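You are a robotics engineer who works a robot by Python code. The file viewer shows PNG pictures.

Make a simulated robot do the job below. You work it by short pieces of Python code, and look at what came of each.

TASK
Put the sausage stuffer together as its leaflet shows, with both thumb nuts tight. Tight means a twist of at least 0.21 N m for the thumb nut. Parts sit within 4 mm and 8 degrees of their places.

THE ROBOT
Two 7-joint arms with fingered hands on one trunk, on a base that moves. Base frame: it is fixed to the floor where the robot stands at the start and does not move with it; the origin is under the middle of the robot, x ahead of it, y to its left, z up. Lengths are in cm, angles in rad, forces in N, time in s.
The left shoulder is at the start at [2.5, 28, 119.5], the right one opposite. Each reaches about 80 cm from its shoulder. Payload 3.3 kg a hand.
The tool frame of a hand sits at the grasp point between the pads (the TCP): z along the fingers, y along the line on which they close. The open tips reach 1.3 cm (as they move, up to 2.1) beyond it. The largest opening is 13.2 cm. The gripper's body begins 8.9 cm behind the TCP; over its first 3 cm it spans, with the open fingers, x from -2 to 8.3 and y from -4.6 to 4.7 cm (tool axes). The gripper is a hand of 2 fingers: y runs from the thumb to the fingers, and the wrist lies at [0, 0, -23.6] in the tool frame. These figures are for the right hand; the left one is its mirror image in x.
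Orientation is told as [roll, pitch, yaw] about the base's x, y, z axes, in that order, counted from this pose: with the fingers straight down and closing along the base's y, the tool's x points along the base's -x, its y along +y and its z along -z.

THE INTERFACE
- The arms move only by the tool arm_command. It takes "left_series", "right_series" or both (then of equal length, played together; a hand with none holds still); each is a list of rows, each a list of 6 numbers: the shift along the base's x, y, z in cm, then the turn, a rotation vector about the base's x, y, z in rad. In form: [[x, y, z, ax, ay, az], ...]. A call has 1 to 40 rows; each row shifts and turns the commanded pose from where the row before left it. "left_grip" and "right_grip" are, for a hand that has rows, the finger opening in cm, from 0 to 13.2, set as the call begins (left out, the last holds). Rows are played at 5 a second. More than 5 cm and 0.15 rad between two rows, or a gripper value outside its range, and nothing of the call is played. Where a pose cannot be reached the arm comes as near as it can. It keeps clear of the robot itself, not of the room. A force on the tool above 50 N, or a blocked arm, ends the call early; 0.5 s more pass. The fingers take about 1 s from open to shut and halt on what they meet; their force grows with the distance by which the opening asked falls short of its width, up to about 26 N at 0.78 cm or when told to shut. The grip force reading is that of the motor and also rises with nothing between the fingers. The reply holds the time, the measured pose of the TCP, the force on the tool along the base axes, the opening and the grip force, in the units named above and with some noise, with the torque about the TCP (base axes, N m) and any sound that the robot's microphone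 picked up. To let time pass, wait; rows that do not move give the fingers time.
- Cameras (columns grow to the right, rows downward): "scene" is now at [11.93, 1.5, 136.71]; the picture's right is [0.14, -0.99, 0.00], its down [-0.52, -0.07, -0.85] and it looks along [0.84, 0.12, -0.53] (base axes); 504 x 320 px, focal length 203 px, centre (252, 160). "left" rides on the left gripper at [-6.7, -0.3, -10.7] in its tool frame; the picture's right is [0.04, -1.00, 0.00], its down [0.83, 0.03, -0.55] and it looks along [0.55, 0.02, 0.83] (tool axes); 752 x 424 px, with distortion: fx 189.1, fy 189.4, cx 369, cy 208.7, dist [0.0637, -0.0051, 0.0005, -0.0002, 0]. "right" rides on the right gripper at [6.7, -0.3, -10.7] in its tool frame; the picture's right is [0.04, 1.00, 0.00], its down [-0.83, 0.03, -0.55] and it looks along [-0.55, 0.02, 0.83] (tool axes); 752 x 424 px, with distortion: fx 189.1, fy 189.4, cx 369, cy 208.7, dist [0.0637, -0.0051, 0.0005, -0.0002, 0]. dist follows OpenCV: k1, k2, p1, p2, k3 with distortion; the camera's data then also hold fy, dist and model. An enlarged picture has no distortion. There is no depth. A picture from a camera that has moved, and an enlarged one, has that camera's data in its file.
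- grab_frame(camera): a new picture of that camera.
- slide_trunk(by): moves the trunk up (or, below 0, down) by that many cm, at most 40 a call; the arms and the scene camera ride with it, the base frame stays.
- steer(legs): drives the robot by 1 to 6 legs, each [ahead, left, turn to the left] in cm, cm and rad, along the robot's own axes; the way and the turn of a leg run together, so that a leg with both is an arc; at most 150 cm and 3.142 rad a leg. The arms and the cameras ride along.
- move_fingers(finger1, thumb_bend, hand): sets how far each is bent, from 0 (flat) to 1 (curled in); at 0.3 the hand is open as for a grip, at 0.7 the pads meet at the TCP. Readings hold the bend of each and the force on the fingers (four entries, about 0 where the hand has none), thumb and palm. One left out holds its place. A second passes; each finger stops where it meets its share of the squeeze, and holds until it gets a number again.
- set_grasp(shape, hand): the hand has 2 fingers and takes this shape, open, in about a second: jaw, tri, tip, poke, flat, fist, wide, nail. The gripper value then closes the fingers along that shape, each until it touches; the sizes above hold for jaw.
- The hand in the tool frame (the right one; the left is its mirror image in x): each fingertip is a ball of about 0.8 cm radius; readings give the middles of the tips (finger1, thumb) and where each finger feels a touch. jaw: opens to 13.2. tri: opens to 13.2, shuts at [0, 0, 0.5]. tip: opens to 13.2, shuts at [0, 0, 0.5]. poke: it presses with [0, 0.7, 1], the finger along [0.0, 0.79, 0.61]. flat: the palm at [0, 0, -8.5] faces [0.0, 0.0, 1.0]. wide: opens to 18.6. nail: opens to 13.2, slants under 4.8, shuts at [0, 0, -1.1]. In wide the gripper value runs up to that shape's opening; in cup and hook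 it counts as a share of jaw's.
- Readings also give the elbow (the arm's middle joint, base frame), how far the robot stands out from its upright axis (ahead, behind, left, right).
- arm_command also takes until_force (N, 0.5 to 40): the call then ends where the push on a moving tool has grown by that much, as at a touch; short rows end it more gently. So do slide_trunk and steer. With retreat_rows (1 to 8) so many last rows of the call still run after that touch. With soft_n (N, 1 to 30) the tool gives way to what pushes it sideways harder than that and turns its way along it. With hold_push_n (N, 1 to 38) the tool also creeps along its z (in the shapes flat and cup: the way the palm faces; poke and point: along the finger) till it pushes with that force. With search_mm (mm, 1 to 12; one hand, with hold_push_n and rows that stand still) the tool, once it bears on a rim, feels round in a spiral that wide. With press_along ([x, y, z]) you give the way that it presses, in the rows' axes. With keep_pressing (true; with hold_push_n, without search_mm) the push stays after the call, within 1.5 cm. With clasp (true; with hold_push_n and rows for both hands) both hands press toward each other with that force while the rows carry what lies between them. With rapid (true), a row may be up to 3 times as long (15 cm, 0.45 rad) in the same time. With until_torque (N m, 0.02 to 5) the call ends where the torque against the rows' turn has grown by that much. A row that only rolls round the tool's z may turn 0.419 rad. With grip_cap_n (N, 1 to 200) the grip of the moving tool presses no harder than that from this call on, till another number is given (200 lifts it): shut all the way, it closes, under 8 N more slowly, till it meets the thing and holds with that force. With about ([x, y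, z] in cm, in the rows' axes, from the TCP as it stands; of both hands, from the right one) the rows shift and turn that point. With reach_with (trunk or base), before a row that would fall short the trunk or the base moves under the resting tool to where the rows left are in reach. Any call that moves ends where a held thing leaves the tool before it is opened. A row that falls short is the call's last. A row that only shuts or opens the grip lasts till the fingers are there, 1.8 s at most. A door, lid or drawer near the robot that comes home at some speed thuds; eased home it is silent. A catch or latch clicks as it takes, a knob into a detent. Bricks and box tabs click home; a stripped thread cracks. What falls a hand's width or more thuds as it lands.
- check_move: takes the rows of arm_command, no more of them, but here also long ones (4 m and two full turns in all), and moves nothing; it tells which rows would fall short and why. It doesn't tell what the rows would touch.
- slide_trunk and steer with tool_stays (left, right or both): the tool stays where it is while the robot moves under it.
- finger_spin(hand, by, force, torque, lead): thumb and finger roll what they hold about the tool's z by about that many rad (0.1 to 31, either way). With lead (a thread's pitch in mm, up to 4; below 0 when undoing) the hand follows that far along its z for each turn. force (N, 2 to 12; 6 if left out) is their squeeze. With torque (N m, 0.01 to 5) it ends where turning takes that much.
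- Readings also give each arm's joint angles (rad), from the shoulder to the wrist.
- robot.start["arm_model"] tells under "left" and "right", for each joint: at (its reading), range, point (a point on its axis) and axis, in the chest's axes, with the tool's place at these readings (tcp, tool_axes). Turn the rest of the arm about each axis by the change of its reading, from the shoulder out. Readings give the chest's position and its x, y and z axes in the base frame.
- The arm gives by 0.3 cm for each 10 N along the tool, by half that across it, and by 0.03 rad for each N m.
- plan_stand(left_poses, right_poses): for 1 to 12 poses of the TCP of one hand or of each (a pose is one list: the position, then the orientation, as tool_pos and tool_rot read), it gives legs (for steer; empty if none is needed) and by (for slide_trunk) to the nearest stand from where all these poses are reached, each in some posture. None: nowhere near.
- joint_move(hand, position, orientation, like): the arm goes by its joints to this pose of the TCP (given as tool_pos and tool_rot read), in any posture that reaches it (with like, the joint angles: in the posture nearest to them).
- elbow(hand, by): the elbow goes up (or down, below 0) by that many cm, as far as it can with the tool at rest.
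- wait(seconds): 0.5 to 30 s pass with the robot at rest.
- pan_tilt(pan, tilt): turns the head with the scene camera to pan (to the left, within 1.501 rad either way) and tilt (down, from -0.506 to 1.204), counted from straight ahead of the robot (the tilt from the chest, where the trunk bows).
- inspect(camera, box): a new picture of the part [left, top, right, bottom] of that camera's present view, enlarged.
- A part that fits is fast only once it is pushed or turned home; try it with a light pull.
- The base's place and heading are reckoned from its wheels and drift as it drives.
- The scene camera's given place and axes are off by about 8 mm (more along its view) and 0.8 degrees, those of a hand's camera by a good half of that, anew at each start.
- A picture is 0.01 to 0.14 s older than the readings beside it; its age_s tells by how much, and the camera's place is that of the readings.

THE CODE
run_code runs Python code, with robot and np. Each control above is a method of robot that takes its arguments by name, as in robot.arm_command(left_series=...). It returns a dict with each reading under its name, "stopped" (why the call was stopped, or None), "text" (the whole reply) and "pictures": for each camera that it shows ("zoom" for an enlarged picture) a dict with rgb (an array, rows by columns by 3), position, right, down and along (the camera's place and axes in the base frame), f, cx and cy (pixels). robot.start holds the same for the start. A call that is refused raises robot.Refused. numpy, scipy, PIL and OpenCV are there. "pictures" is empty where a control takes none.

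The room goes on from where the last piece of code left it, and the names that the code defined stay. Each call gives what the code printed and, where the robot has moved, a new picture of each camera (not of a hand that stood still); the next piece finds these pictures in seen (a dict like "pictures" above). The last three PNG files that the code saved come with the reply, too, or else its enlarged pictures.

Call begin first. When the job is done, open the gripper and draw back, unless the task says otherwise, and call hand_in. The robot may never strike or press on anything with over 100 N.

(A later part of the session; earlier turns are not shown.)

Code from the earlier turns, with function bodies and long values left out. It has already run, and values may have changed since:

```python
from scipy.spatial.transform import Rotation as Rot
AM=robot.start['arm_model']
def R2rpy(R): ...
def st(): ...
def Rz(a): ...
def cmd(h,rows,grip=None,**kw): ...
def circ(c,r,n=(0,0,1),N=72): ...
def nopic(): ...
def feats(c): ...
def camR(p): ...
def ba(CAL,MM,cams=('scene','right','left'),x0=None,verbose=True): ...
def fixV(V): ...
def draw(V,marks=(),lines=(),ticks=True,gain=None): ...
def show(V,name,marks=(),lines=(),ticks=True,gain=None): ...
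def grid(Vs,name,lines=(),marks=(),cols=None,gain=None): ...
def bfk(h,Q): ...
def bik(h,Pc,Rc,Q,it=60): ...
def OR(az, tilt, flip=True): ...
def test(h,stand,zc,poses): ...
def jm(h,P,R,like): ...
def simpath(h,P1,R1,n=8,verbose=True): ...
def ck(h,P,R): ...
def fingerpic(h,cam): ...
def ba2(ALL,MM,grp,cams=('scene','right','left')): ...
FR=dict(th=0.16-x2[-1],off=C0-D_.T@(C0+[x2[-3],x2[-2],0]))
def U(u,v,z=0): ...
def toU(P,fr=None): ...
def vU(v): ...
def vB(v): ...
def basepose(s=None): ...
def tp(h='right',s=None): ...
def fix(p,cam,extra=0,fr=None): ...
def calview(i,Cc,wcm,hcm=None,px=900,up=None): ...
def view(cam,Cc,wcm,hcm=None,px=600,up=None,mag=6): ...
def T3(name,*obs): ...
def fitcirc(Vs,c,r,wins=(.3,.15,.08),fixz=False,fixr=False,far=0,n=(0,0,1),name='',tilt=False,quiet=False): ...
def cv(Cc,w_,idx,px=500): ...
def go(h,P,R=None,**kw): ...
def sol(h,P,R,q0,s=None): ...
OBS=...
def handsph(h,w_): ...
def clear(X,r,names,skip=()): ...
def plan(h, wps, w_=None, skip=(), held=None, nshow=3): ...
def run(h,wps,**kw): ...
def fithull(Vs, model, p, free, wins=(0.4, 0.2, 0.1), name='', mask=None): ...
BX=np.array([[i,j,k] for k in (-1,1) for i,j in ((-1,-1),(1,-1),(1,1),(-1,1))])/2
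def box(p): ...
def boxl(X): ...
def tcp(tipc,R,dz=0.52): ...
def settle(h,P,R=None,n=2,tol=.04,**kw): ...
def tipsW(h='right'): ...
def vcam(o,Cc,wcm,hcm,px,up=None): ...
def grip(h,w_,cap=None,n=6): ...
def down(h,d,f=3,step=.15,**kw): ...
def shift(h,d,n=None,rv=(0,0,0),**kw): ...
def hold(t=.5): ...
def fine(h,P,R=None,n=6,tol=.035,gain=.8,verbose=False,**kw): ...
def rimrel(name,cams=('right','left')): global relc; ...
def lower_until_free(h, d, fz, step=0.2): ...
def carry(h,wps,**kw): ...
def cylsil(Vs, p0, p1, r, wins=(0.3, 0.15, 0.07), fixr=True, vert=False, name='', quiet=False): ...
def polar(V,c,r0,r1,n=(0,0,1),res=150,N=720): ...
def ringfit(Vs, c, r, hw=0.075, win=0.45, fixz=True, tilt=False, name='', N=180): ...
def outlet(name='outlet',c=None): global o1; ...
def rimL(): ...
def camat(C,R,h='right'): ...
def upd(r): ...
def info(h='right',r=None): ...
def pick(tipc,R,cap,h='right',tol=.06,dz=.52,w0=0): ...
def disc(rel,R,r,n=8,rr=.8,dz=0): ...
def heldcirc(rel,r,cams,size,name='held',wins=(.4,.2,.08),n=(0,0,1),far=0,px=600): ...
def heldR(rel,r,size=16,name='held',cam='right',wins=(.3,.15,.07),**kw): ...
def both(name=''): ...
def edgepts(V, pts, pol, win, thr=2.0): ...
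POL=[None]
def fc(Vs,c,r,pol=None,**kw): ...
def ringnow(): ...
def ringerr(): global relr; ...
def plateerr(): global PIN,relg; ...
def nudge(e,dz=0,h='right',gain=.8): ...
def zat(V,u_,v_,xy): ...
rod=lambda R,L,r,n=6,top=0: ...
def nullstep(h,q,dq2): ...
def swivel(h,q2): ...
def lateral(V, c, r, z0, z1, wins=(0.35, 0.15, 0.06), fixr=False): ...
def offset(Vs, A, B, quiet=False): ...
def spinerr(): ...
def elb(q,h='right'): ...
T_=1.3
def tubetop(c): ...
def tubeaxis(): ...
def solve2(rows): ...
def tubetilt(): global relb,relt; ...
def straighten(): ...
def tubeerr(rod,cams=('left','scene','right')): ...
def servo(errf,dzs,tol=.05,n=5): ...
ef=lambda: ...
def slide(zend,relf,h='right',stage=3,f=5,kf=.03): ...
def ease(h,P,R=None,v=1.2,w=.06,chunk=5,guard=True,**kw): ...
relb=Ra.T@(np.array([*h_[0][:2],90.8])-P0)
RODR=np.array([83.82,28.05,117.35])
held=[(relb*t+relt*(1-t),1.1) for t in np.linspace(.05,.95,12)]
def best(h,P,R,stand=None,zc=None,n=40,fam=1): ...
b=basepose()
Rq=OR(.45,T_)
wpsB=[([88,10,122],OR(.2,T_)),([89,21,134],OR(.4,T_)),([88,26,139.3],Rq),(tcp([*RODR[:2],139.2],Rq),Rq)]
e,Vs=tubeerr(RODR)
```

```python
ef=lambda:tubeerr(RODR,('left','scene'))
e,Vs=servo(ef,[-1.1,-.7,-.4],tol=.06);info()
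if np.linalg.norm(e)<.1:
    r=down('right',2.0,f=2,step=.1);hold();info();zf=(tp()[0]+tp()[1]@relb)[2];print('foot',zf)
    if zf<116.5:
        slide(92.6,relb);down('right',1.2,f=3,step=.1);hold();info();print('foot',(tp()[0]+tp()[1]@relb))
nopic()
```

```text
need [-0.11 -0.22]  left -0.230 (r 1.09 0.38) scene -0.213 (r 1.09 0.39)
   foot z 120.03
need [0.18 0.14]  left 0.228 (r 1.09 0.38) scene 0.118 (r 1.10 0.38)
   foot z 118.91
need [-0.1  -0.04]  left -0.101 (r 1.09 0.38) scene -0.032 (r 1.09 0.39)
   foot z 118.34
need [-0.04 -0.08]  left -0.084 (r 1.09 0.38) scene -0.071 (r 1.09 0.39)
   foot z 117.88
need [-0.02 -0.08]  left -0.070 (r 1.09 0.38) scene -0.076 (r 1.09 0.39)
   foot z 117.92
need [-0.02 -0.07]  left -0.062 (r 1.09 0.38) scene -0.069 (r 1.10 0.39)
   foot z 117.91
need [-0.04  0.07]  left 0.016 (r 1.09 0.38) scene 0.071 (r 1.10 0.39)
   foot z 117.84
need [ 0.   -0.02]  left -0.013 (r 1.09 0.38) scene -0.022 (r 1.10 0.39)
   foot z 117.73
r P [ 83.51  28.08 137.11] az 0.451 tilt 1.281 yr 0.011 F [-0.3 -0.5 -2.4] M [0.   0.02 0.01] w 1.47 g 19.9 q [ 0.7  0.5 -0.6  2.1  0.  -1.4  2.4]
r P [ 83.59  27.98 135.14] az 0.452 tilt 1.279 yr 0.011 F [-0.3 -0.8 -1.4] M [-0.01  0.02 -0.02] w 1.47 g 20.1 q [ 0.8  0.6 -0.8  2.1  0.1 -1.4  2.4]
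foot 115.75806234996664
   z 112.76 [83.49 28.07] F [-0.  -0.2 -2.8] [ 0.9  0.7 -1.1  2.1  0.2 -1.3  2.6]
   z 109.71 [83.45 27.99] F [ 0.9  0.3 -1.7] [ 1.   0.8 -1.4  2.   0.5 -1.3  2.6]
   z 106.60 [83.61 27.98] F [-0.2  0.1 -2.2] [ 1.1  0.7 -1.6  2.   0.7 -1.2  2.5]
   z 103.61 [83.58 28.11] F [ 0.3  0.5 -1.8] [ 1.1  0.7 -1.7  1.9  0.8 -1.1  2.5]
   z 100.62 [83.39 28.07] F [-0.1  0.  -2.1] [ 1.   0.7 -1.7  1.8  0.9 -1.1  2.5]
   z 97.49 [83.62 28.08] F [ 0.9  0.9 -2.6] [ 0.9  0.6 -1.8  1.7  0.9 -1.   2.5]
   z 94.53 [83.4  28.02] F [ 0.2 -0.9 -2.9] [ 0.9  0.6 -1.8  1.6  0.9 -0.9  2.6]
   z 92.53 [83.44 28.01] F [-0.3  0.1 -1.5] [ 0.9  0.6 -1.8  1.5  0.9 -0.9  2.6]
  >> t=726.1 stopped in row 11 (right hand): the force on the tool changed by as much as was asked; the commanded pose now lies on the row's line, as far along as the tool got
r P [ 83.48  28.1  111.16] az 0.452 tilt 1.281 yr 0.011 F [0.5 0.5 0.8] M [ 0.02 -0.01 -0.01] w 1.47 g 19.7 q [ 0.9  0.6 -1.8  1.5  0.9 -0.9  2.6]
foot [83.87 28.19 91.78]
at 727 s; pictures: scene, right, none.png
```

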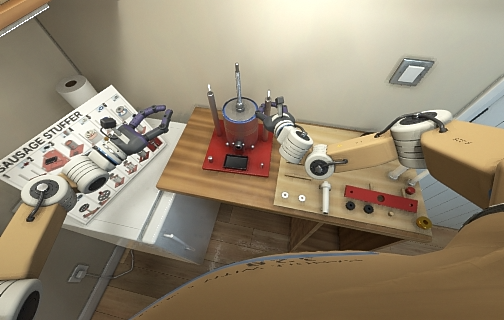

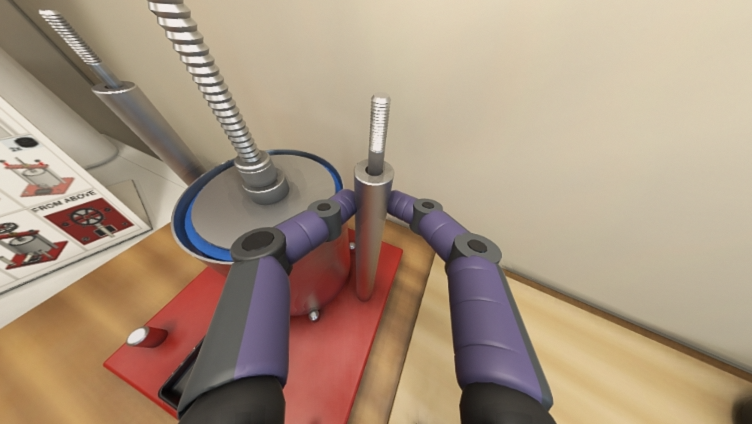

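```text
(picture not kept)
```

```python
grip('right',4.2);P,R=tp();OBS['tubeR']=(83.82,28.05,1.15,113.9)
wps=[(P-R[:,2]*4,R),([79,18,110],OR(.4,1.0)),([75,2,107],OR(.3,.7)),([68,-13,104],OR(.2,.55))]
plan('right',wps);carry('right',wps,v=3,w=.1);hold()
Vb=[view('right',[65.5,-15.4,92.5],30,16,900),view('left',[65.5,-15.4,92.5],30,16,900),view('scene',[65.5,-15.4,92.5],30,16,900)]
def bbox(p): return p[:3]+(Rot.from_rotvec([0,0,p[5]])*Rot.from_rotvec([0,p[4],0])*Rot.from_rotvec([p[3],0,0])).apply(BX*p[6:9])
br=np.array([65.72,-15.42,92.3,0,-.4,-.076,4.15,23.4,1.5])
POL[0]=None
br=fithull(Vb+cv([65.5,-15.4,92.5],28,(0,4,5,3),px=900),bbox,br,[0,1,2,3,4,5,6,7,8],wins=(.3,.15,.07),name='bridge')
grid(Vb,'a.png',lines=boxl(bbox(br)),cols=2)
```

```text
-> [ 80.06  26.48 112.29] margin 0.61 [ 0.3  0.4 -0.9  1.7  0.8 -0.6  1.9] tubeR-tip 0.9; rodR-tip 1.6; cyl-tip 2.8
 -> [ 79.  18. 110.] margin 0.54 [-0.   0.3 -0.3  2.   0.3 -0.9  1.8] tubeR-tip 2.8; rodR-tip 3.5; cyl-tip 4.9
 -> [ 75.   2. 107.] margin 0.26 [-0.1  0.1  0.7  2.1 -1.2 -1.1  2.5] tubeR-tip 8.4; rodR-tip 9.1; cyl-tip 11.8
 -> [ 68. -13. 104.] margin 0.18 [-0.6  0.4  0.8  2.1 -1.2 -0.7  2.8] nozB-tip 7.6; bridge-tip 9.1; bridgeL-tip 9.1
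  check: every row is in reach
  >> t=744.2 right hand out of reach, approached as far as the arm can: row 1
  >> t=746.0 right hand out of reach, approached as far as the arm can: row 1
  >> t=747.6 right hand out of reach, approached as far as the arm can: row 1
r P [ 68.13 -13.02 104.14] az 0.203 tilt 0.556 yr -0.005 F [ 0.1 -0.  -1. ] M [ 0.01 -0.02  0.  ] w 4.16 g 0.0 q [-0.5  0.3  0.9  2.1 -1.4 -0.8  2.7]
bridge [65.6, -15.354, 92.43, 0.011, -0.409, -0.08, 4.154, 23.384, 1.301] med 0.011 n 413
at 748 s; pictures: scene, right, a.png
```

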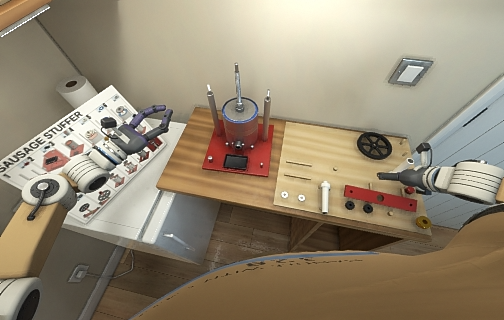

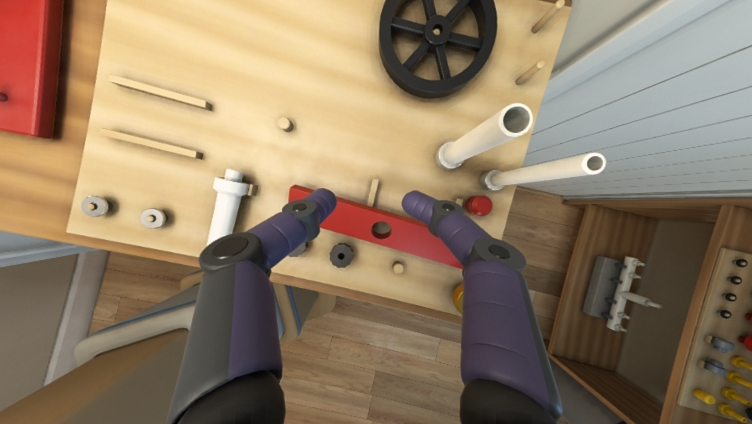

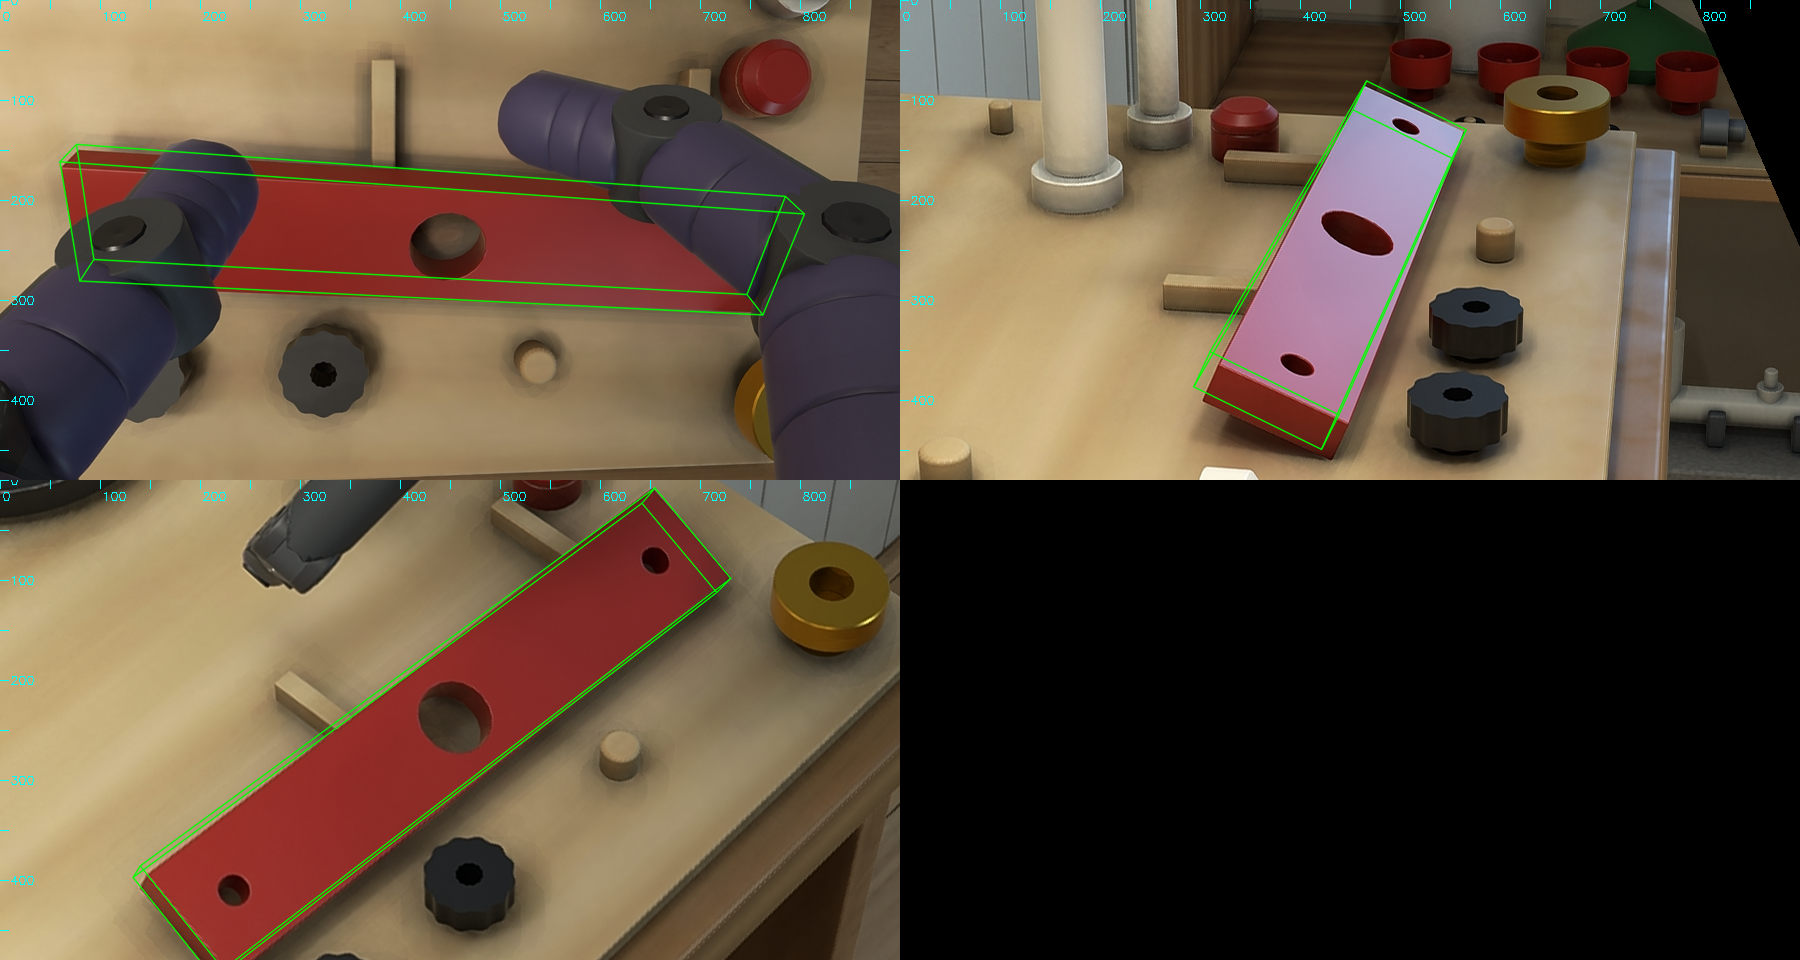

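```python
def best(h,P,R,stand=None,zc=None,n=60,fam=0):
    stand=basepose() if stand is None else stand;zc=zc or st()['chest position'][2]
    Cc=Rz(stand[2]);cp=np.array([stand[0],stand[1],zc])+Cc@[0.4,0,0];rs=np.random.RandomState(0)
    Q=np.array([.5,.4,-.7,1.7,.0,-.7,2*fam])+rs.randn(n,7)*[.7,.4,.9,.3,.7,.7,.4 if fam else 1.6];rg=np.array(AM[h]['range']);Q=np.clip(Q,rg[:,0],rg[:,1])
    Q,e,m,pts=bik(h,np.tile(Cc.T@(np.array(P)-cp),(n,1)),np.tile(Cc.T@R,(n,1,1)),Q);m=np.where((e<.2)&(Q[:,6]*fam>=0)&(Q[:,1]>-.08),m,-1);j=m.argmax()
    return '%.2f %s'%(m[j],Q[j].round(1))
Rb=(Rot.from_rotvec([0,0,br[5]])*Rot.from_rotvec([0,br[4],0])).as_matrix()
H2=np.pi/2
for fl in (True,False):
    R=Rb@OR(H2,0,fl);print('slant pick',fl,best('right',br[:3],R));R=OR(H2,0,fl);print('  flat put',best('right',[81,5,92],R))
for sd in (basepose(),np.array([29,25,.5]),np.array([24,27,.8]),np.array([22,28,1.1])):
    print(sd)
    for fl,T in ((True,.9),(False,.45),(False,.6)):
        R=OR(H2+.05,T,fl);print('  ',fl,T,'pick',best('right',[81,5,92],R,sd),'top',best('right',[83.3,37.9,127.5],R,sd),'end',best('right',[83.3,37.9,115],R,sd))
```

```text
slant pick True 0.72 [-0.4  1.3 -0.7  1.8 -0.1 -0.6  1.9]
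  flat put 0.63 [ 0.6  0.2  0.2  0.7 -0.3 -1.3  0.4]
slant pick False 0.73 [-0.4  1.3 -0.7  1.8 -0.1 -0.6 -1.2]
  flat put 0.44 [ 0.7  0.4 -0.   0.5 -0.8 -1.1 -2.2]
[21.98 21.42  0.49]
   True 0.9 pick -1.00 [ 0.7  0.5  1.4  0.1 -0.  -1.4 -0.7] top 0.37 [ 1.5  0.3 -1.3  0.6 -1.1  0.5  2.3] end 0.37 [ 1.1 -0.   0.8  0.4 -0.7 -1.2  0.7]
   False 0.45 pick 0.44 [ 1.   0.6 -2.1  0.5 -0.3  0.8 -0.7] top 0.26 [ 1.5 -0.1  0.4  0.3 -0.5 -1.5 -2.2] end -1.00 [ 1.3 -0.2  0.4  0.3  0.2 -1.3  3. ]
   False 0.6 pick -1.00 [ 0.7  0.4  1.1  0.3 -0.  -1.3  2.6] top 0.39 [ 1.8  0.1 -2.2  0.5 -0.8  0.9 -0.3] end 0.33 [ 1.5  0.1 -2.2  0.4 -0.5  0.9 -0.2]
[29.  25.   0.5]
   True 0.9 pick -1.00 [ 0.6  0.5  1.5  0.3 -0.  -1.5 -0.8] top 0.32 [ 1.3  0.7 -1.   1.4 -1.1  0.1  2.7] end 0.56 [ 1.   0.6 -1.   1.3 -0.9  0.1  2.4]
   False 0.45 pick 0.87 [ 0.8  1.  -1.6  1.1 -0.6  0.3 -1. ] top 0.38 [ 1.9  0.4 -1.8  1.1 -1.1  0.5 -0.2] end 0.52 [ 1.6  0.4 -1.8  1.1 -0.9  0.3 -0.3]
   False 0.6 pick 0.90 [ 0.8  1.  -1.6  0.9 -0.4  0.6 -1. ] top 0.56 [ 1.8  0.5 -1.8  1.3 -0.9  0.4 -0.1] end 0.68 [ 1.5  0.5 -1.8  1.2 -0.8  0.2 -0.3]
[24.  27.   0.8]
   True 0.9 pick -1.00 [ 0.3  0.6  1.9  0.4 -0.  -1.7 -0.9] top 0.31 [ 0.9  1.2 -0.6  1.6 -1.1  0.2  2.7] end 0.56 [ 0.6  1.1 -0.6  1.5 -0.9  0.2  2.4]
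   False 0.45 pick 1.04 [ 0.4  1.3 -1.5  1.1 -0.2  0.5 -0.8] top 0.28 [ 2.   0.9 -1.8  1.5 -1.2  0.3 -0.2] end 0.44 [ 1.5  1.  -1.6  1.4 -1.   0.1 -0.3]
   False 0.6 pick 0.84 [ 0.2  1.2 -1.4  0.9 -0.   0.8 -0.8] top 0.36 [ 1.8  1.1 -1.7  1.6 -1.1  0.3 -0.2] end 0.60 [ 1.4  1.1 -1.5  1.5 -0.9  0.1 -0.4]
[22.  28.   1.1]
   True 0.9 pick -1.00 [-0.2  0.8  2.4  0.1  0.  -1.6 -1. ] top 0.19 [-0.6  1.2  1.1  1.8 -1.3  0.3  2.7] end 0.38 [-0.5  1.   0.7  1.7 -1.1  0.2  2.3]
   False 0.45 pick 0.75 [-0.4  1.3 -1.4  0.8  0.7  0.6 -0.2] top 0.59 [ 0.1  2.  -0.2  1.8 -0.9  0.4 -0.1] end 0.72 [-0.3  1.7 -0.1  1.8 -0.7  0.2 -0.2]
   False 0.6 pick 0.54 [-0.6  1.  -0.8  0.6  0.4  1.  -0.6] top 0.63 [ 0.5  1.9 -0.5  1.9 -0.8  0.4 -0.1] end 0.72 [ 1.2  1.7 -1.5  1.8 -0.7  0.2 -0.3]
at 748 s; pictures: none, as the robot has not moved
```

```python
def jsim(h,q1,w_=None,skip=()):
    s=st();C=np.array(s['chest axes']).T;cp=np.array(s['chest position']);q0=np.array(s[h+'_joint angles']);Q=q0+np.linspace(0,1,25)[:,None]*(np.array(q1)-q0)
    P,A,pts,_=bfk(h,Q);S,r,nm=handsph(h,w_ or s[h+'_width']);bst={}
    for i in range(25):
        X=np.array([toU(cp+C@x) for x in np.vstack([P[i]+S@A[i].T,pts[i,4],pts[i,3]])])
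        for d,k,nn in clear(X,np.r_[r,6,6],nm+['j5','elbow'],skip):
            if d<bst.get(k,(99,))[0]: bst[k]=(d,nn)
    print('  joint path:','; '.join('%s-%s %.1f'%(k,v[1],v[0]) for k,v in sorted(bst.items(),key=lambda t:t[1][0])[:4]),'min q2 %.2f'%Q[:,1].min())
def jm(h,P,R,like):
    return upd(robot.joint_move(hand=h,position=[float(v) for v in U(*P)],orientation=[float(v) for v in R2rpy(Rz(FR['th'])@R)],like=[float(v) for v in like]))
Rs=Rb@OR(H2,0,False);nb=Rb[:,2]
carry('right',[([67,-8,109],OR(.5,.4))],v=3,w=.1,guard=False)
Pt=np.array([64,-10,107.]);q,e,m,pts=sol('right',Pt,Rs,[-.4,1.3,-.7,1.8,-.1,-.6,-1.2]);print(q,e,m,pts[3]);jsim('right',q)
```

```text
>> t=749.3 right hand out of reach, approached as far as the arm can: row 3 (row 3: joint 5, 7 at its end (1 is at the shoulder); short by 0.8 cm and 0.035 rad)
r P [ 67.66 -10.99 106.01] az 0.318 tilt 0.497 yr 0.009 F [-0.   0.4  0.1] M [ 0.   -0.04  0.  ] w 4.16 g 0.0 q [-0.5  0.6  0.8  2.2 -1.5 -0.7  3. ]
[-0.29  1.74 -0.6   2.39 -0.53 -0.84 -0.55] 4.289101174357965e-14 0.11883365281464586 [ 53.89 -26.23 148.78]
  joint path: nozB-tip 9.6; bridgeL-tip 10.6; noz-tip 11.2; bridge-tip 11.3 min q2 0.56
at 749 s; pictures: scene, right
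```

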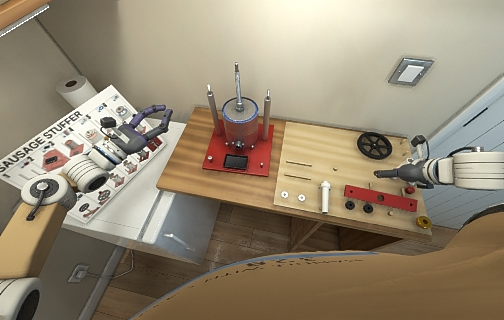

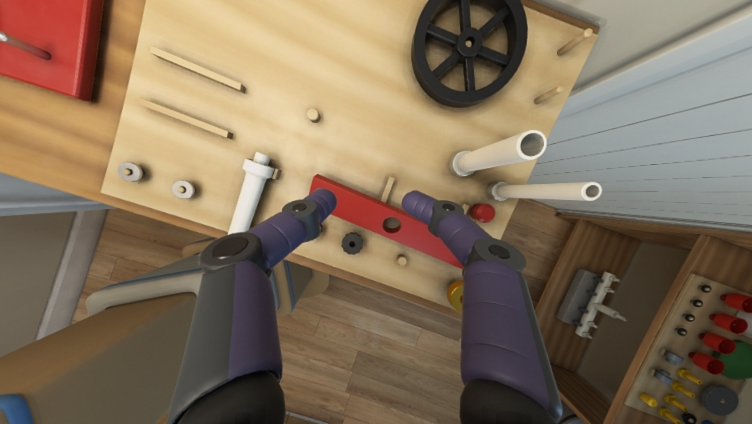

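```python
Pt=np.array([64.5,-10,105.]);q,e,m,pts=sol('right',Pt,Rs,[-.4,1.3,-.7,1.8,-.1,-.6,-1.2]);jsim('right',q)
jm('right',Pt,Rs,q);info();grip('right',6)
tipc=br[:3]+nb*.38;g=tcp(tipc,Rs)
plan('right',[(g+nb*4,Rs),(g,Rs)],skip=('bridge','bridgeL','bridgeR'))
carry('right',[(g+nb*4,Rs)],v=2,guard=False);hold()
V=view('right',br[:3],28,14,1000,up=np.array([1.,0,0]))
top=br[:3]+nb*.65;ey_=Rb[:,1]
hs=[fc([V],top+ey_*k,r,n=nb,fixr=True,fixz=True,wins=(.35,.15,.06),name='hole') for k,r in ((0,1.25),(9.82,.47),(-9.82,.47))];print('exp',top)
show(V,'a.png',lines=boxl(bbox(br))+[circ(*h,n=nb) for h in hs],marks=tipsW())
```

```text
joint path: bridgeL-tip 8.8; noz-tip 9.6; nozB-tip 9.6; bridge-tip 9.7 min q2 0.56
r P [ 64.66  -9.97 105.09] az -1.653 tilt 0.406 yr -0.406 F [-0.5  1.1  0.2] M [-0.01  0.02  0.01] w 4.16 g 0.1 q [-0.3  1.7 -0.7  2.3 -0.5 -0.8 -0.6]
 -> [ 63.66 -15.2   96.93] margin 0.23 [-0.1  1.5 -1.1  2.   0.  -0.7 -1.1] table-tip 3.3; nozB-j2 8.6; bush-tip 10.5
 -> [ 65.24 -15.33  93.26] margin 0.56 [-0.   1.4 -1.1  1.8 -0.  -0.6 -1.1] table-tip -0.3; nozB-j2 7.2; bush-cam 9.1
  check: every row is in reach
r P [ 63.55 -15.45  96.83] az -1.639 tilt 0.414 yr -0.414 F [-0.5 -0.5 -1. ] M [ 0.01 -0.02 -0.02] w 5.92 g 0.0 q [-0.4  1.5 -0.8  2.   0.1 -0.7 -1.1]
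hole         [ 65.12 -15.56  93.03] r 1.250 med 0.011 n 86 
hole         [65.75 -5.94 93.03] r 0.470 med 0.016 n 85 
hole         [ 64.54 -25.16  93.03] r 0.470 med 0.003 n 45 
exp [ 65.34 -15.33  93.03]
at 758 s; pictures: scene, right, a.png
```

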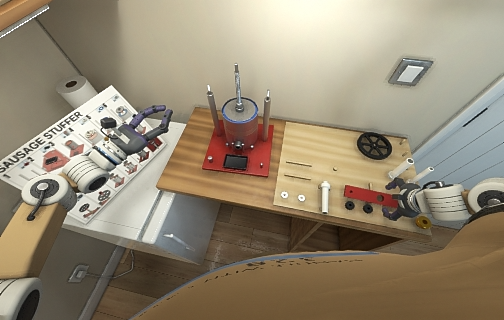

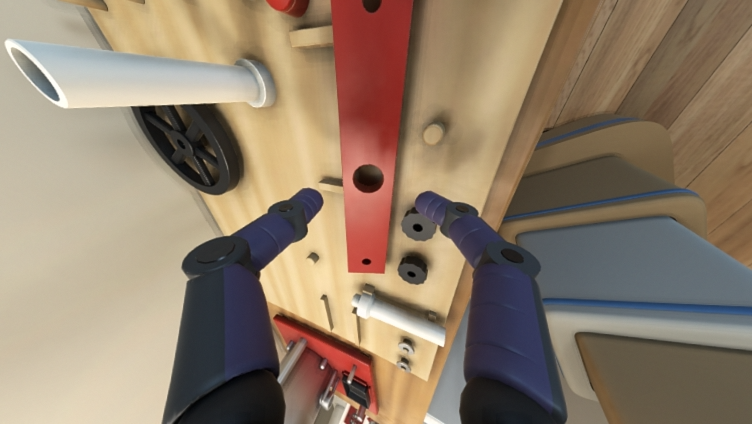

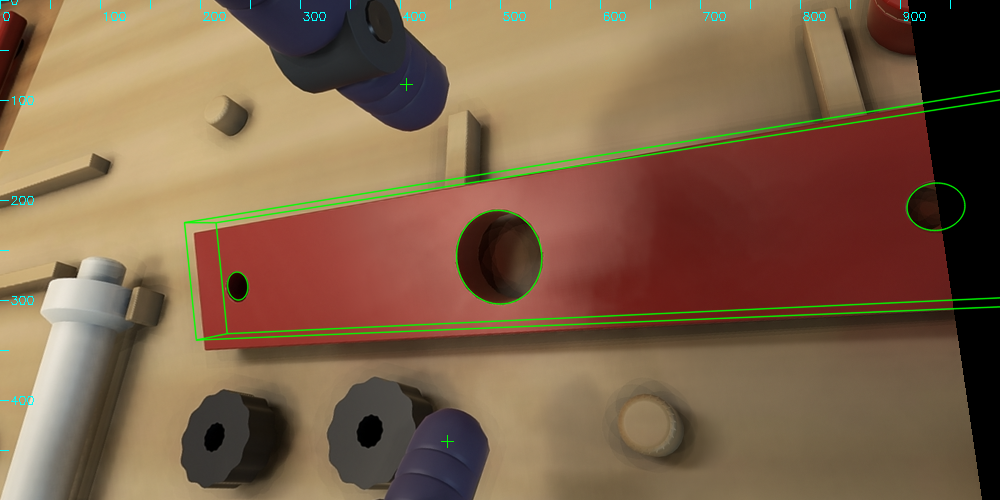

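```python
Rs2=(Rot.from_rotvec([0,0,-.065])*Rot.from_rotvec([0,-.32,0])).as_matrix()@OR(H2,0,False)
grip('right',5.4)
mid=np.array([65.34,-15.52,92.78]);g=tcp(mid,Rs2)
ease('right',g+[-.6,0,2.2],Rs2,guard=False);fine('right',g+[0,0,1.0],n=2,tol=.08,until_force=3);print(tipsW())
down('right',1.6,f=2,step=.1);hold();info();print(tipsW(),st()['right_finger forces'],st().get('right_touch'))
Vl=view('left',[64.5,-15.4,92.5],12,8,700);show(Vl,'a.png',marks=tipsW())
```

```text
[[ 61.99 -15.21  92.75]
 [ 68.73 -15.63  94.94]]
  >> t=765.1 stopped in row 12 (right hand): the force on the tool changed by as much as was asked; the commanded pose now lies on the row's line, as far along as the tool got
r P [ 65.07 -15.47  93.33] az -1.635 tilt 0.316 yr -0.316 F [0.3 0.5 0.7] M [ 0.02  0.02 -0.01] w 5.39 g 0.0 q [-0.3  1.4 -0.8  1.8 -0.2 -0.6 -1.1]
[[ 61.89 -15.29  91.81]
 [ 68.63 -15.71  94.  ]] [0.1, 0.0, 0.0, 0.0, 0.1, 0.1] None
at 766 s; pictures: scene, right, a.png
```

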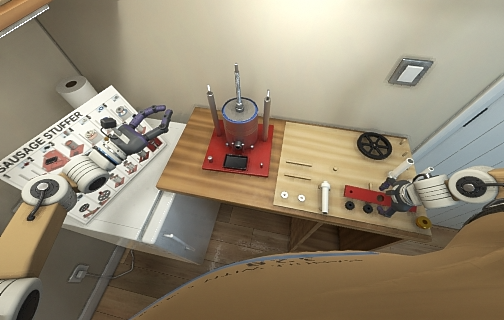

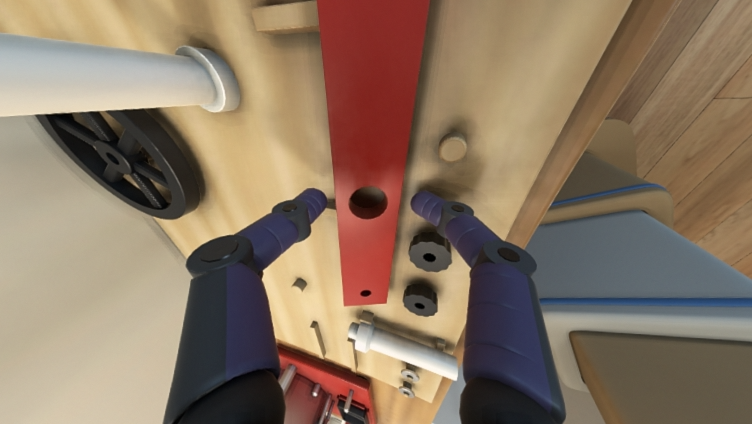

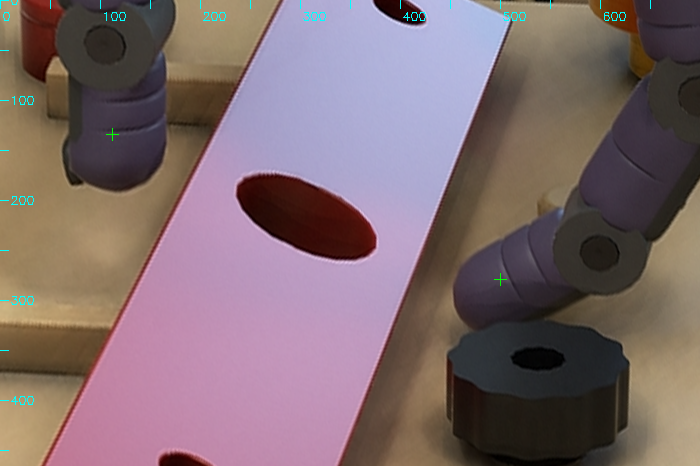

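```python
r=cmd('right',[np.r_[vB([.11,0,.005]),0,0,0]]*5+[[0]*6]*2,until_force=2.5);info();print(tipsW())
r=grip('right',0,22,8);info();print(tipsW(),r['right_finger forces'],r.get('right_touch'))
P0,Ra=tp();shift('right',[0,0,1.0],6);hold(1);info();print(st()['right_finger forces'],st().get('right_touch'))
Vl=view('left',[65,-15.4,93],26,14,900);Vs_=view('scene',[65,-15.4,93],26,14,900);grid([Vl,Vs_],'a.png',marks=tipsW())
```

```text
r P [ 65.7  -15.53  93.24] az -1.635 tilt 0.316 yr -0.316 F [ 0.6 -0.1 -0.4] M [-0.02  0.   -0.01] w 5.39 g 0.1 q [-0.3  1.4 -0.8  1.8 -0.3 -0.5 -1.1]
[[ 62.52 -15.36  91.72]
 [ 69.26 -15.77  93.91]]
r P [ 65.81 -15.56  93.31] az -1.635 tilt 0.316 yr -0.316 F [-0.3  0.2  0. ] M [-0.03  0.   -0.03] w 3.70 g 22.3 q [-0.3  1.4 -0.8  1.8 -0.3 -0.5 -1.1]
[[ 63.01 -15.45  91.87]
 [ 67.87 -15.74  93.65]] [21.4, 0.0, 0.1, 0.0, 20.1, 0.1] [[0.07, 2.58, 0.44], [0.06, -1.56, 0.37]]
r P [ 65.75 -15.57  94.49] az -1.635 tilt 0.316 yr -0.316 F [-0.   0.6 -3.9] M [ 0.04 -0.02  0.01] w 3.70 g 21.8 q [-0.3  1.4 -0.8  1.8 -0.3 -0.6 -1. ]
[21.3, 0.0, 0.0, 0.0, 20.1, 0.0] [[-0.1, 2.66, 0.51], [0.04, -1.63, 0.42]]
at 773 s; pictures: scene, right, a.png
```

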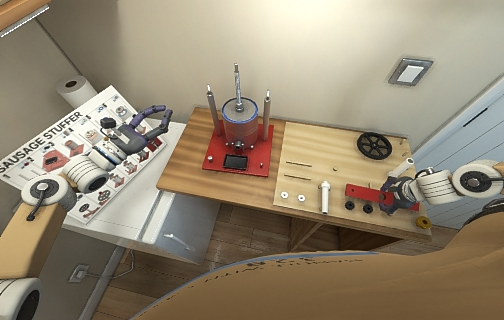

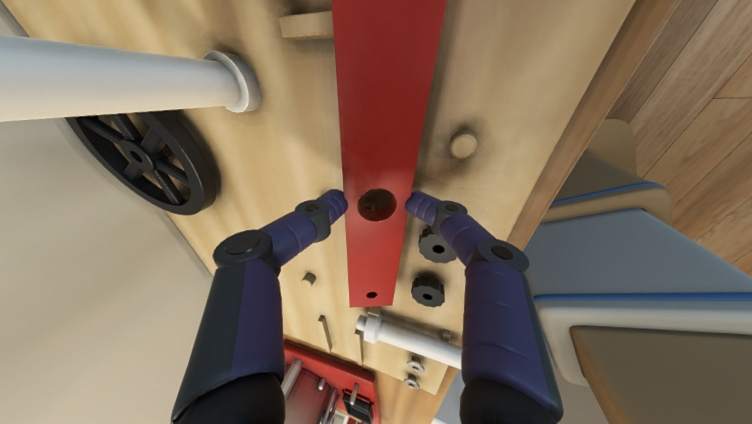

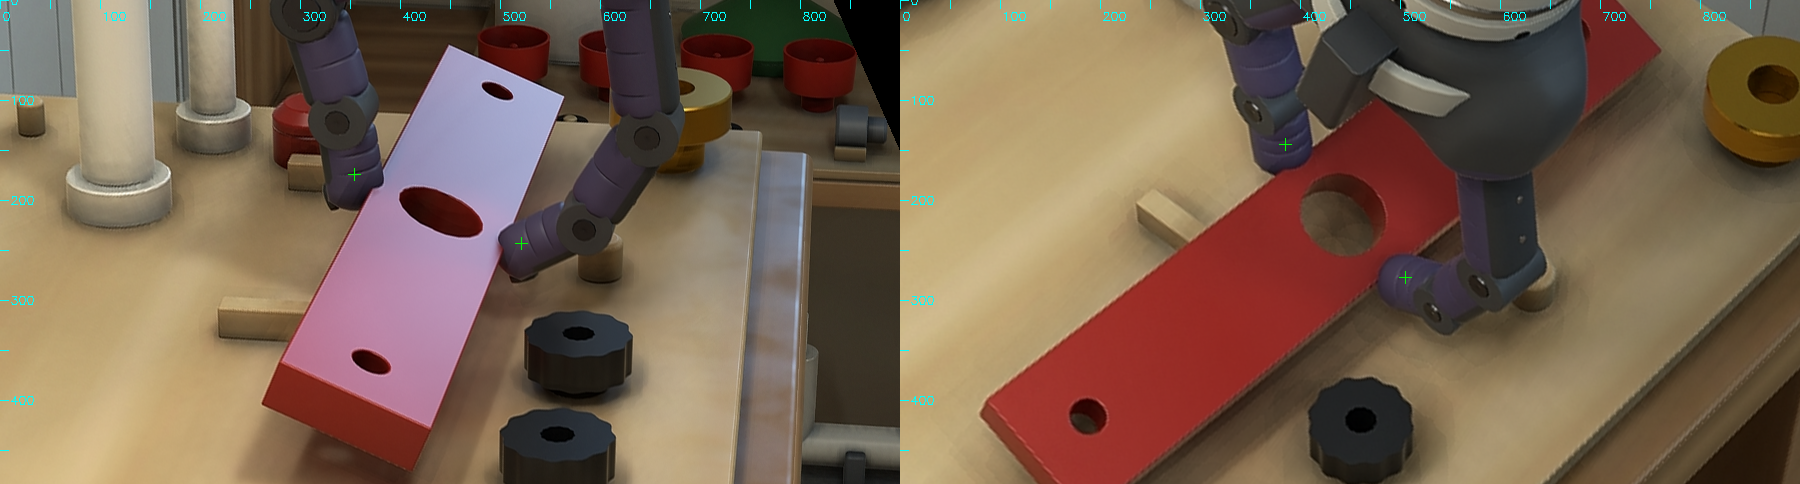

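```python
for k in ('bridge','bridgeL','bridgeR'): OBS.pop(k)
Rb2=(Rot.from_rotvec([0,0,-.065])*Rot.from_rotvec([0,-.41,0])).as_matrix()
P1,R1_=tp();cB=np.array([65.38,-15.54,92.43])+(P1-P0)
relB=R1_.T@(cB-P1);RB=R1_.T@Rb2
Rflat=Rz(0)@RB.T
def barsph(): return [(relB+RB@np.array([a,k,0]),.9) for k in np.linspace(-10.9,10.9,9) for a in (-1.3,1.3)]
wps=[(P1+[0,0,3.5],R1_),([66,-8,98.5],Rflat),([68,0,98],Rflat)]
plan('right',wps,held=barsph());carry('right',wps,v=1.8)
r=upd(robot.steer(legs=[[8,0,0]]));print(basepose());info()
wps=[([81,5,97],Rflat),(np.array([81,5,92.3])-Rflat@relB,Rflat)]
plan('right',wps,held=barsph());carry('right',wps,v=1.8);hold()
P1,R1_=tp();Vs=[view(c,P1+R1_@relB,28,14,800) for c in ('left','scene')]
pb=np.r_[P1+R1_@relB,0,0,0,4.15,23.4,1.3];pb=fithull(Vs,bbox,pb,[0,1,2,3,4,5],name='held');grid(Vs,'a.png',lines=boxl(bbox(pb)))
```

```text
-> [ 65.75 -15.57  97.99] margin 0.55 [-0.1  1.6 -0.9  2.  -0.3 -0.6 -0.9] bush-HELD 1.7; table-HELD 2.5; cap-HELD 4.0
 -> [66.  -8.  98.5] margin 0.29 [ 0.7  1.2 -1.2  1.7 -1.2 -0.2 -0.7] noz-HELD 2.6; bush-HELD 3.7; table-HELD 5.0
 -> [68.  0. 98.] margin 0.31 [ 1.1  1.  -1.6  1.6 -1.1 -0.2 -0.5] noz-HELD 2.2; table-tip 5.6; nozB-HELD 8.0
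  check: every row is in reach
r P [67.93  0.31 98.01] az -1.568 tilt 0.094 yr 0.094 F [ 0.   0.1 -3.3] M [ 0.02 -0.03  0.01] w 3.67 g 22.3 q [ 0.8  1.  -1.1  1.5 -1.3 -0.3 -0.7]
[28.78 25.52  0.5 ]
r P [75.2   3.95 97.97] az -1.571 tilt 0.096 yr 0.096 F [ 0.9 -0.1 -3.5] M [-0.05 -0.01  0.  ] w 3.67 g 22.1 q [ 0.8  1.  -1.1  1.5 -1.3 -0.3 -0.7]
 -> [81.  5. 97.] margin 0.25 [ 1.1  0.9 -1.7  1.2 -1.1 -0.  -0.7] table-tip 4.6; noz-tip 4.7; wheel-HELD 6.2
 -> [81.75  5.01 92.93] margin 0.36 [ 1.   0.7 -1.6  0.9 -1.1 -0.  -0.9] table-tip 0.5; wheel-HELD 4.9; wall-j5 6.3
  check: every row is in reach
r P [81.91  4.98 93.14] az -1.572 tilt 0.088 yr 0.088 F [ 0.2 -0.2 -4.5] M [ 0.05 -0.03  0.  ] w 3.67 g 22.2 q [ 0.9  0.7 -1.3  0.9 -1.2 -0.2 -1. ]
held [81.034, 5.07, 92.357, -0.007, 0.031, 0.013, 4.15, 23.4, 1.3] med 0.008 n 202
at 787 s; pictures: scene, right, left, a.png
```

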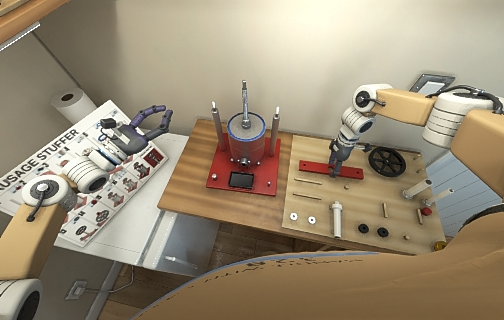

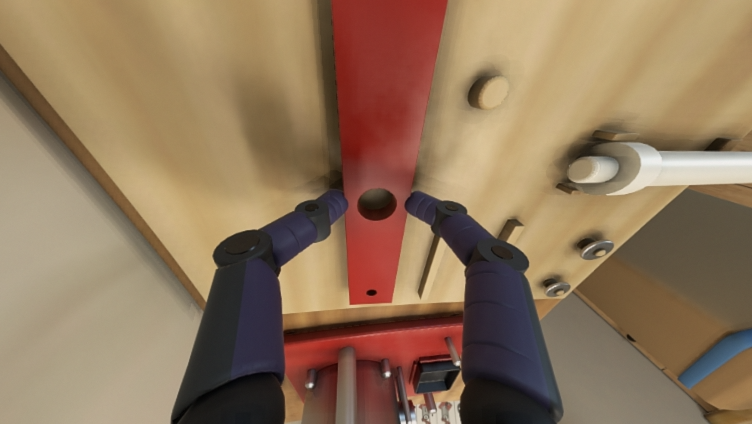

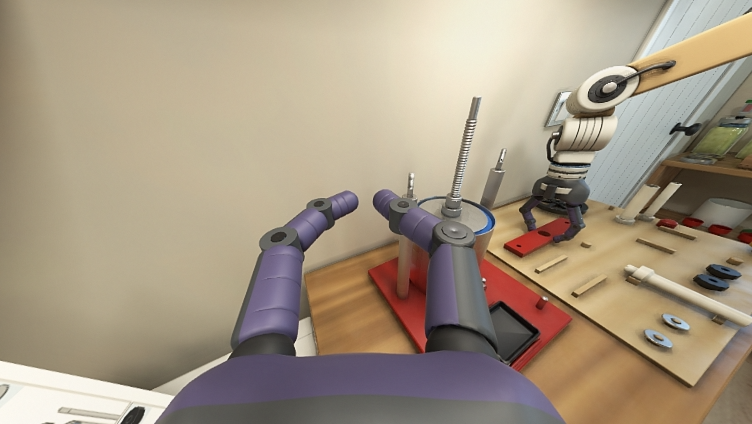

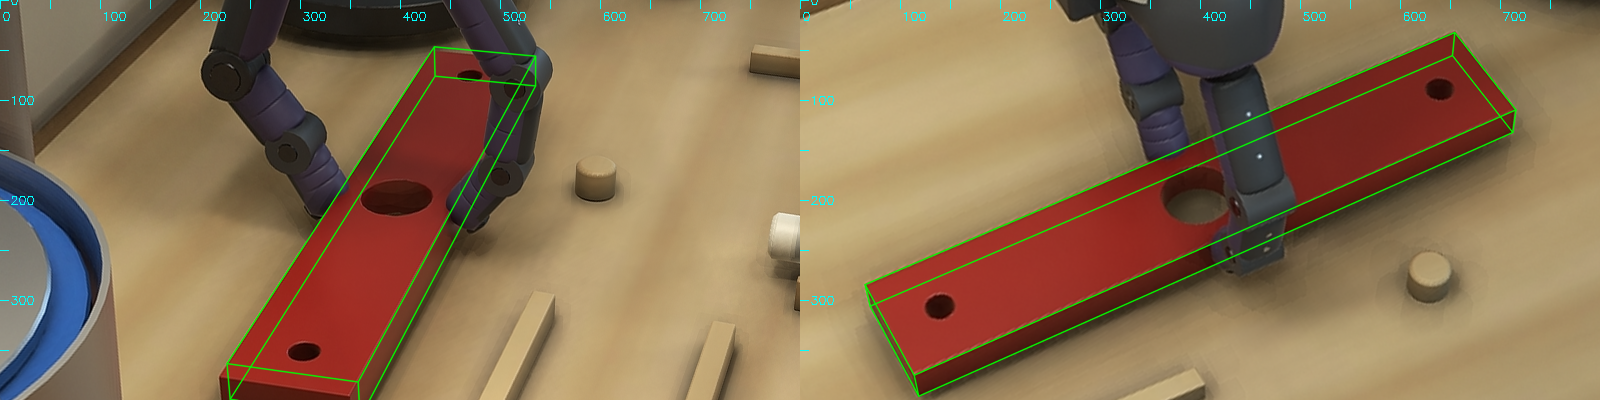

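```python
down('right',1.3,f=2.5,step=.1);hold();info()
grip('right',6);shift('right',[0,0,3],3)
Rp=OR(H2,.6,False);g=tcp([81.03,5.07,91.8],Rp)
wps=[(g+[0,0,3],Rp)];plan('right',wps);carry('right',wps,v=2);hold()
Vs=[view(c,[81,5,91.6],28,14,800) for c in ('right','left','scene')]
pb=fithull(Vs[1:],bbox,[81.03,5.07,91.45,0,0,.013,4.15,23.4,1.3],[0,1,2,5,8],name='flat')
ey_=Rz(pb[5])@[0,1,0];V=view('right',[81,5,92.1],8,8,500)
h0=fc([V],[*pb[:2],92.1],1.25,fixr=False,fixz=True,wins=(.35,.15,.06),name='hole');V2=view('right',pb[:3]-ey_*9.82,5,5,400);h1=fc([V2],np.r_[pb[:2],92.1]-ey_*9.82,.47,fixz=True,wins=(.35,.15,.06),name='near hole')
grid([V],'a.png',lines=[circ(*h0)],marks=tipsW())
```

```text
>> t=789.6 stopped in row 8 (right hand): the force on the tool changed by as much as was asked; the commanded pose now lies on the row's line, as far along as the tool got
r P [81.61  4.95 92.56] az -1.572 tilt 0.088 yr 0.088 F [ 0.4 -0.6 -2.3] M [ 0.01 -0.03 -0.02] w 3.66 g 22.1 q [ 0.9  0.7 -1.4  0.9 -1.2 -0.2 -1. ]
 -> [81.03  4.78 95.23] margin 0.34 [ 0.6  1.1 -1.2  1.1 -0.7  0.4 -1.1] table-tip 3.1; noz-mid 6.1; wall-j5 6.6
  check: every row is in reach
r P [80.87  4.82 95.18] az -1.572 tilt 0.602 yr 0.000 F [0.1 0.3 1. ] M [-0.05  0.01 -0.01] w 6.02 g 0.0 q [ 0.6  1.1 -1.1  1.1 -0.7  0.4 -1.2]
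flat [80.968, 5.197, 91.688, 0.0, 0.0, 0.001, 4.15, 23.4, 1.322] med 0.007 n 203
hole         [80.96  5.36 92.1 ] r 1.279 med 0.005 n 99 
near hole    [80.97 -4.62 92.1 ] r 0.470 med nan n 0
at 799 s; pictures: scene, right, a.png
```

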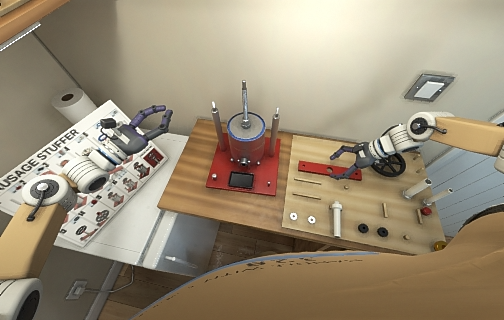

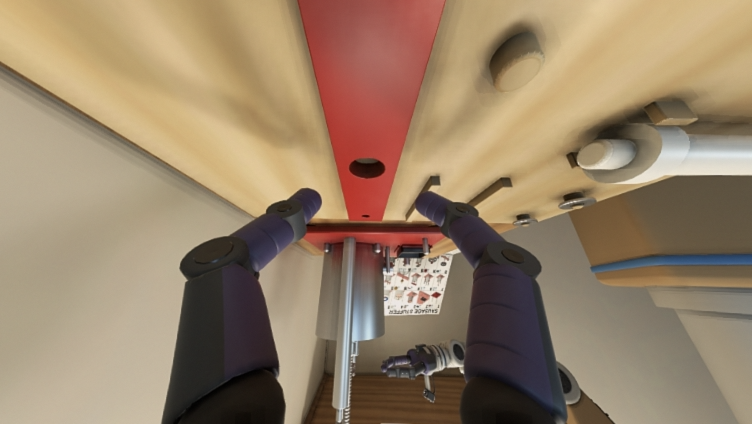

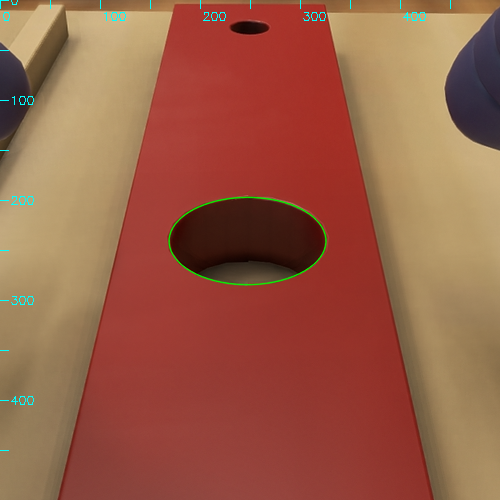

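```python
import inspect as _i
print(st())
```

```text
{'stopped': None, 'text': 't: 798.7\nleft_tool_pos: [63.83, 69.42, 119.67]\nleft_tool_rot: [3.121, -1.52, 2.876]\nleft_ft_force: [0.2, 0.1, -0.4]\nleft_mean force: [-0.24, 0.27, 0.06]\nleft_moment: [0.02, -0.01, -0.02]\nleft_width: 0.98\nleft_grasp_force: 0.1\nleft_shape: jaw\nleft_bend: [0.67, 0.67]\nleft_finger forces: [0.0, 0.0, 0.1, 0.1, 0.0, 0.0]\nleft_fingertips: [[0.01, 1.32, 0.55], [-0.04, -1.39, 0.48]]\nleft_joint angles: [0.464, 0.283, -0.353, 1.223, -0.675, 0.295, 1.892]\nleft_elbow: [16.53, 67.95, 122.2]\nright_tool_pos: [79.16, 17.81, 95.18]\nright_tool_rot: [0.0, -0.602, 1.732]\nright_ft_force: [-0.7, -0.3, 0.4]\nright_mean force: [-0.31, 0.15, 0.07]\nright_moment: [0.04, -0.02, 0.02]\nright_width: 6.02\nright_grasp_force: 0.0\nright_shape: jaw\nright_bend: [0.52, 0.52]\nright_finger forces: [0.0, 0.0, 0.0, 0.0, 0.1, 0.0]\nright_fingertips: [[0.03, 3.86, 0.47], [0.02, -3.94, 0.49]]\nright_joint angles: [0.56, 1.072, -1.117, 1.105, -0.73, 0.391, -1.178]\nright_elbow: [65.95, -4.73, 133.4]\ntrunk travel left (down, up): [-74.6, 1.5]\nrobot x, y, heading: [24.37, 29.8, 0.658]\nstands out: [58.3, 30.5, 41.5, 60.3]\nchest position: [25.09, 29.83, 146.52]\nchest axes: [[0.7905, 0.6125, -0.0029], [-0.6125, 0.7905, 0.0013], [0.0031, 0.0007, 1.0]]\nhead pan, tilt: [-0.3, 0.998]', 't': 798.7, 'left_tool_pos': [63.83, 69.42, 119.67], 'left_tool_rot': [3.121, -1.52, 2.876], 'left_ft_force': [0.2, 0.1, -0.4], 'left_mean force': [-0.24, 0.27, 0.06], 'left_moment': [0.02, -0.01, -0.02], 'left_width': 0.98, 'left_grasp_force': 0.1, 'left_shape': 'jaw', 'left_bend': [0.67, 0.67], 'left_finger forces': [0.0, 0.0, 0.1, 0.1, 0.0, 0.0], 'left_fingertips': [[0.01, 1.32, 0.55], [-0.04, -1.39, 0.48]], 'left_joint angles': [0.464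, 0.283, -0.353, 1.223, -0.675, 0.295, 1.892], 'left_elbow': [16.53, 67.95, 122.2], 'right_tool_pos': [79.16, 17.81, 95.18], 'right_tool_rot': [0.0, -0.602, 1.732], 'right_ft_force': [-0.7, -0.3, 0.4], 'right_mean force': [-0.31, 0.15, 0.07], 'right_moment': [0.04, -0.02, 0.02], 'right_width': 6.02, 'right_grasp_force': 0.0, 'right_shape': 'jaw', 'right_bend': [0.52, 0.52], 'right_finger forces': [0.0, 0.0, 0.0, 0.0, 0.1, 0.0], 'right_fingertips': [[0.03, 3.86, 0.47], [0.02, -3.94, 0.49]], 'right_joint angles': [0.56, 1.072, -1.117, 1.105, -0.73, 0.391, -1.178], 'right_elbow': [65.95, -4.73, 133.4], 'trunk travel left (down, up)': [-74.6, 1.5], 'robot x, y, heading': [24.37, 29.8, 0.658], 'stands out': [58.3, 30.5, 41.5, 60.3], 'chest position': [25.09, 29.83, 146.52], 'chest axes': [[0.7905, 0.6125, -0.0029], [-0.6125, 0.7905, 0.0013], [0.0031, 0.0007, 1.0]], 'head pan, tilt': [-0.3, 0.998], 'pictures': {}}
at 799 s; pictures: none, as the robot has not moved
```

```python
from PIL import Image
ims=[]
for c in ['scene','left','right']:
    r=robot.grab_frame(camera=c)
    Image.fromarray(r['pictures'][c]['rgb']).save(f'{c}.png')
```

```text
at 799 s; pictures: scene.png, left.png, right.png
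```

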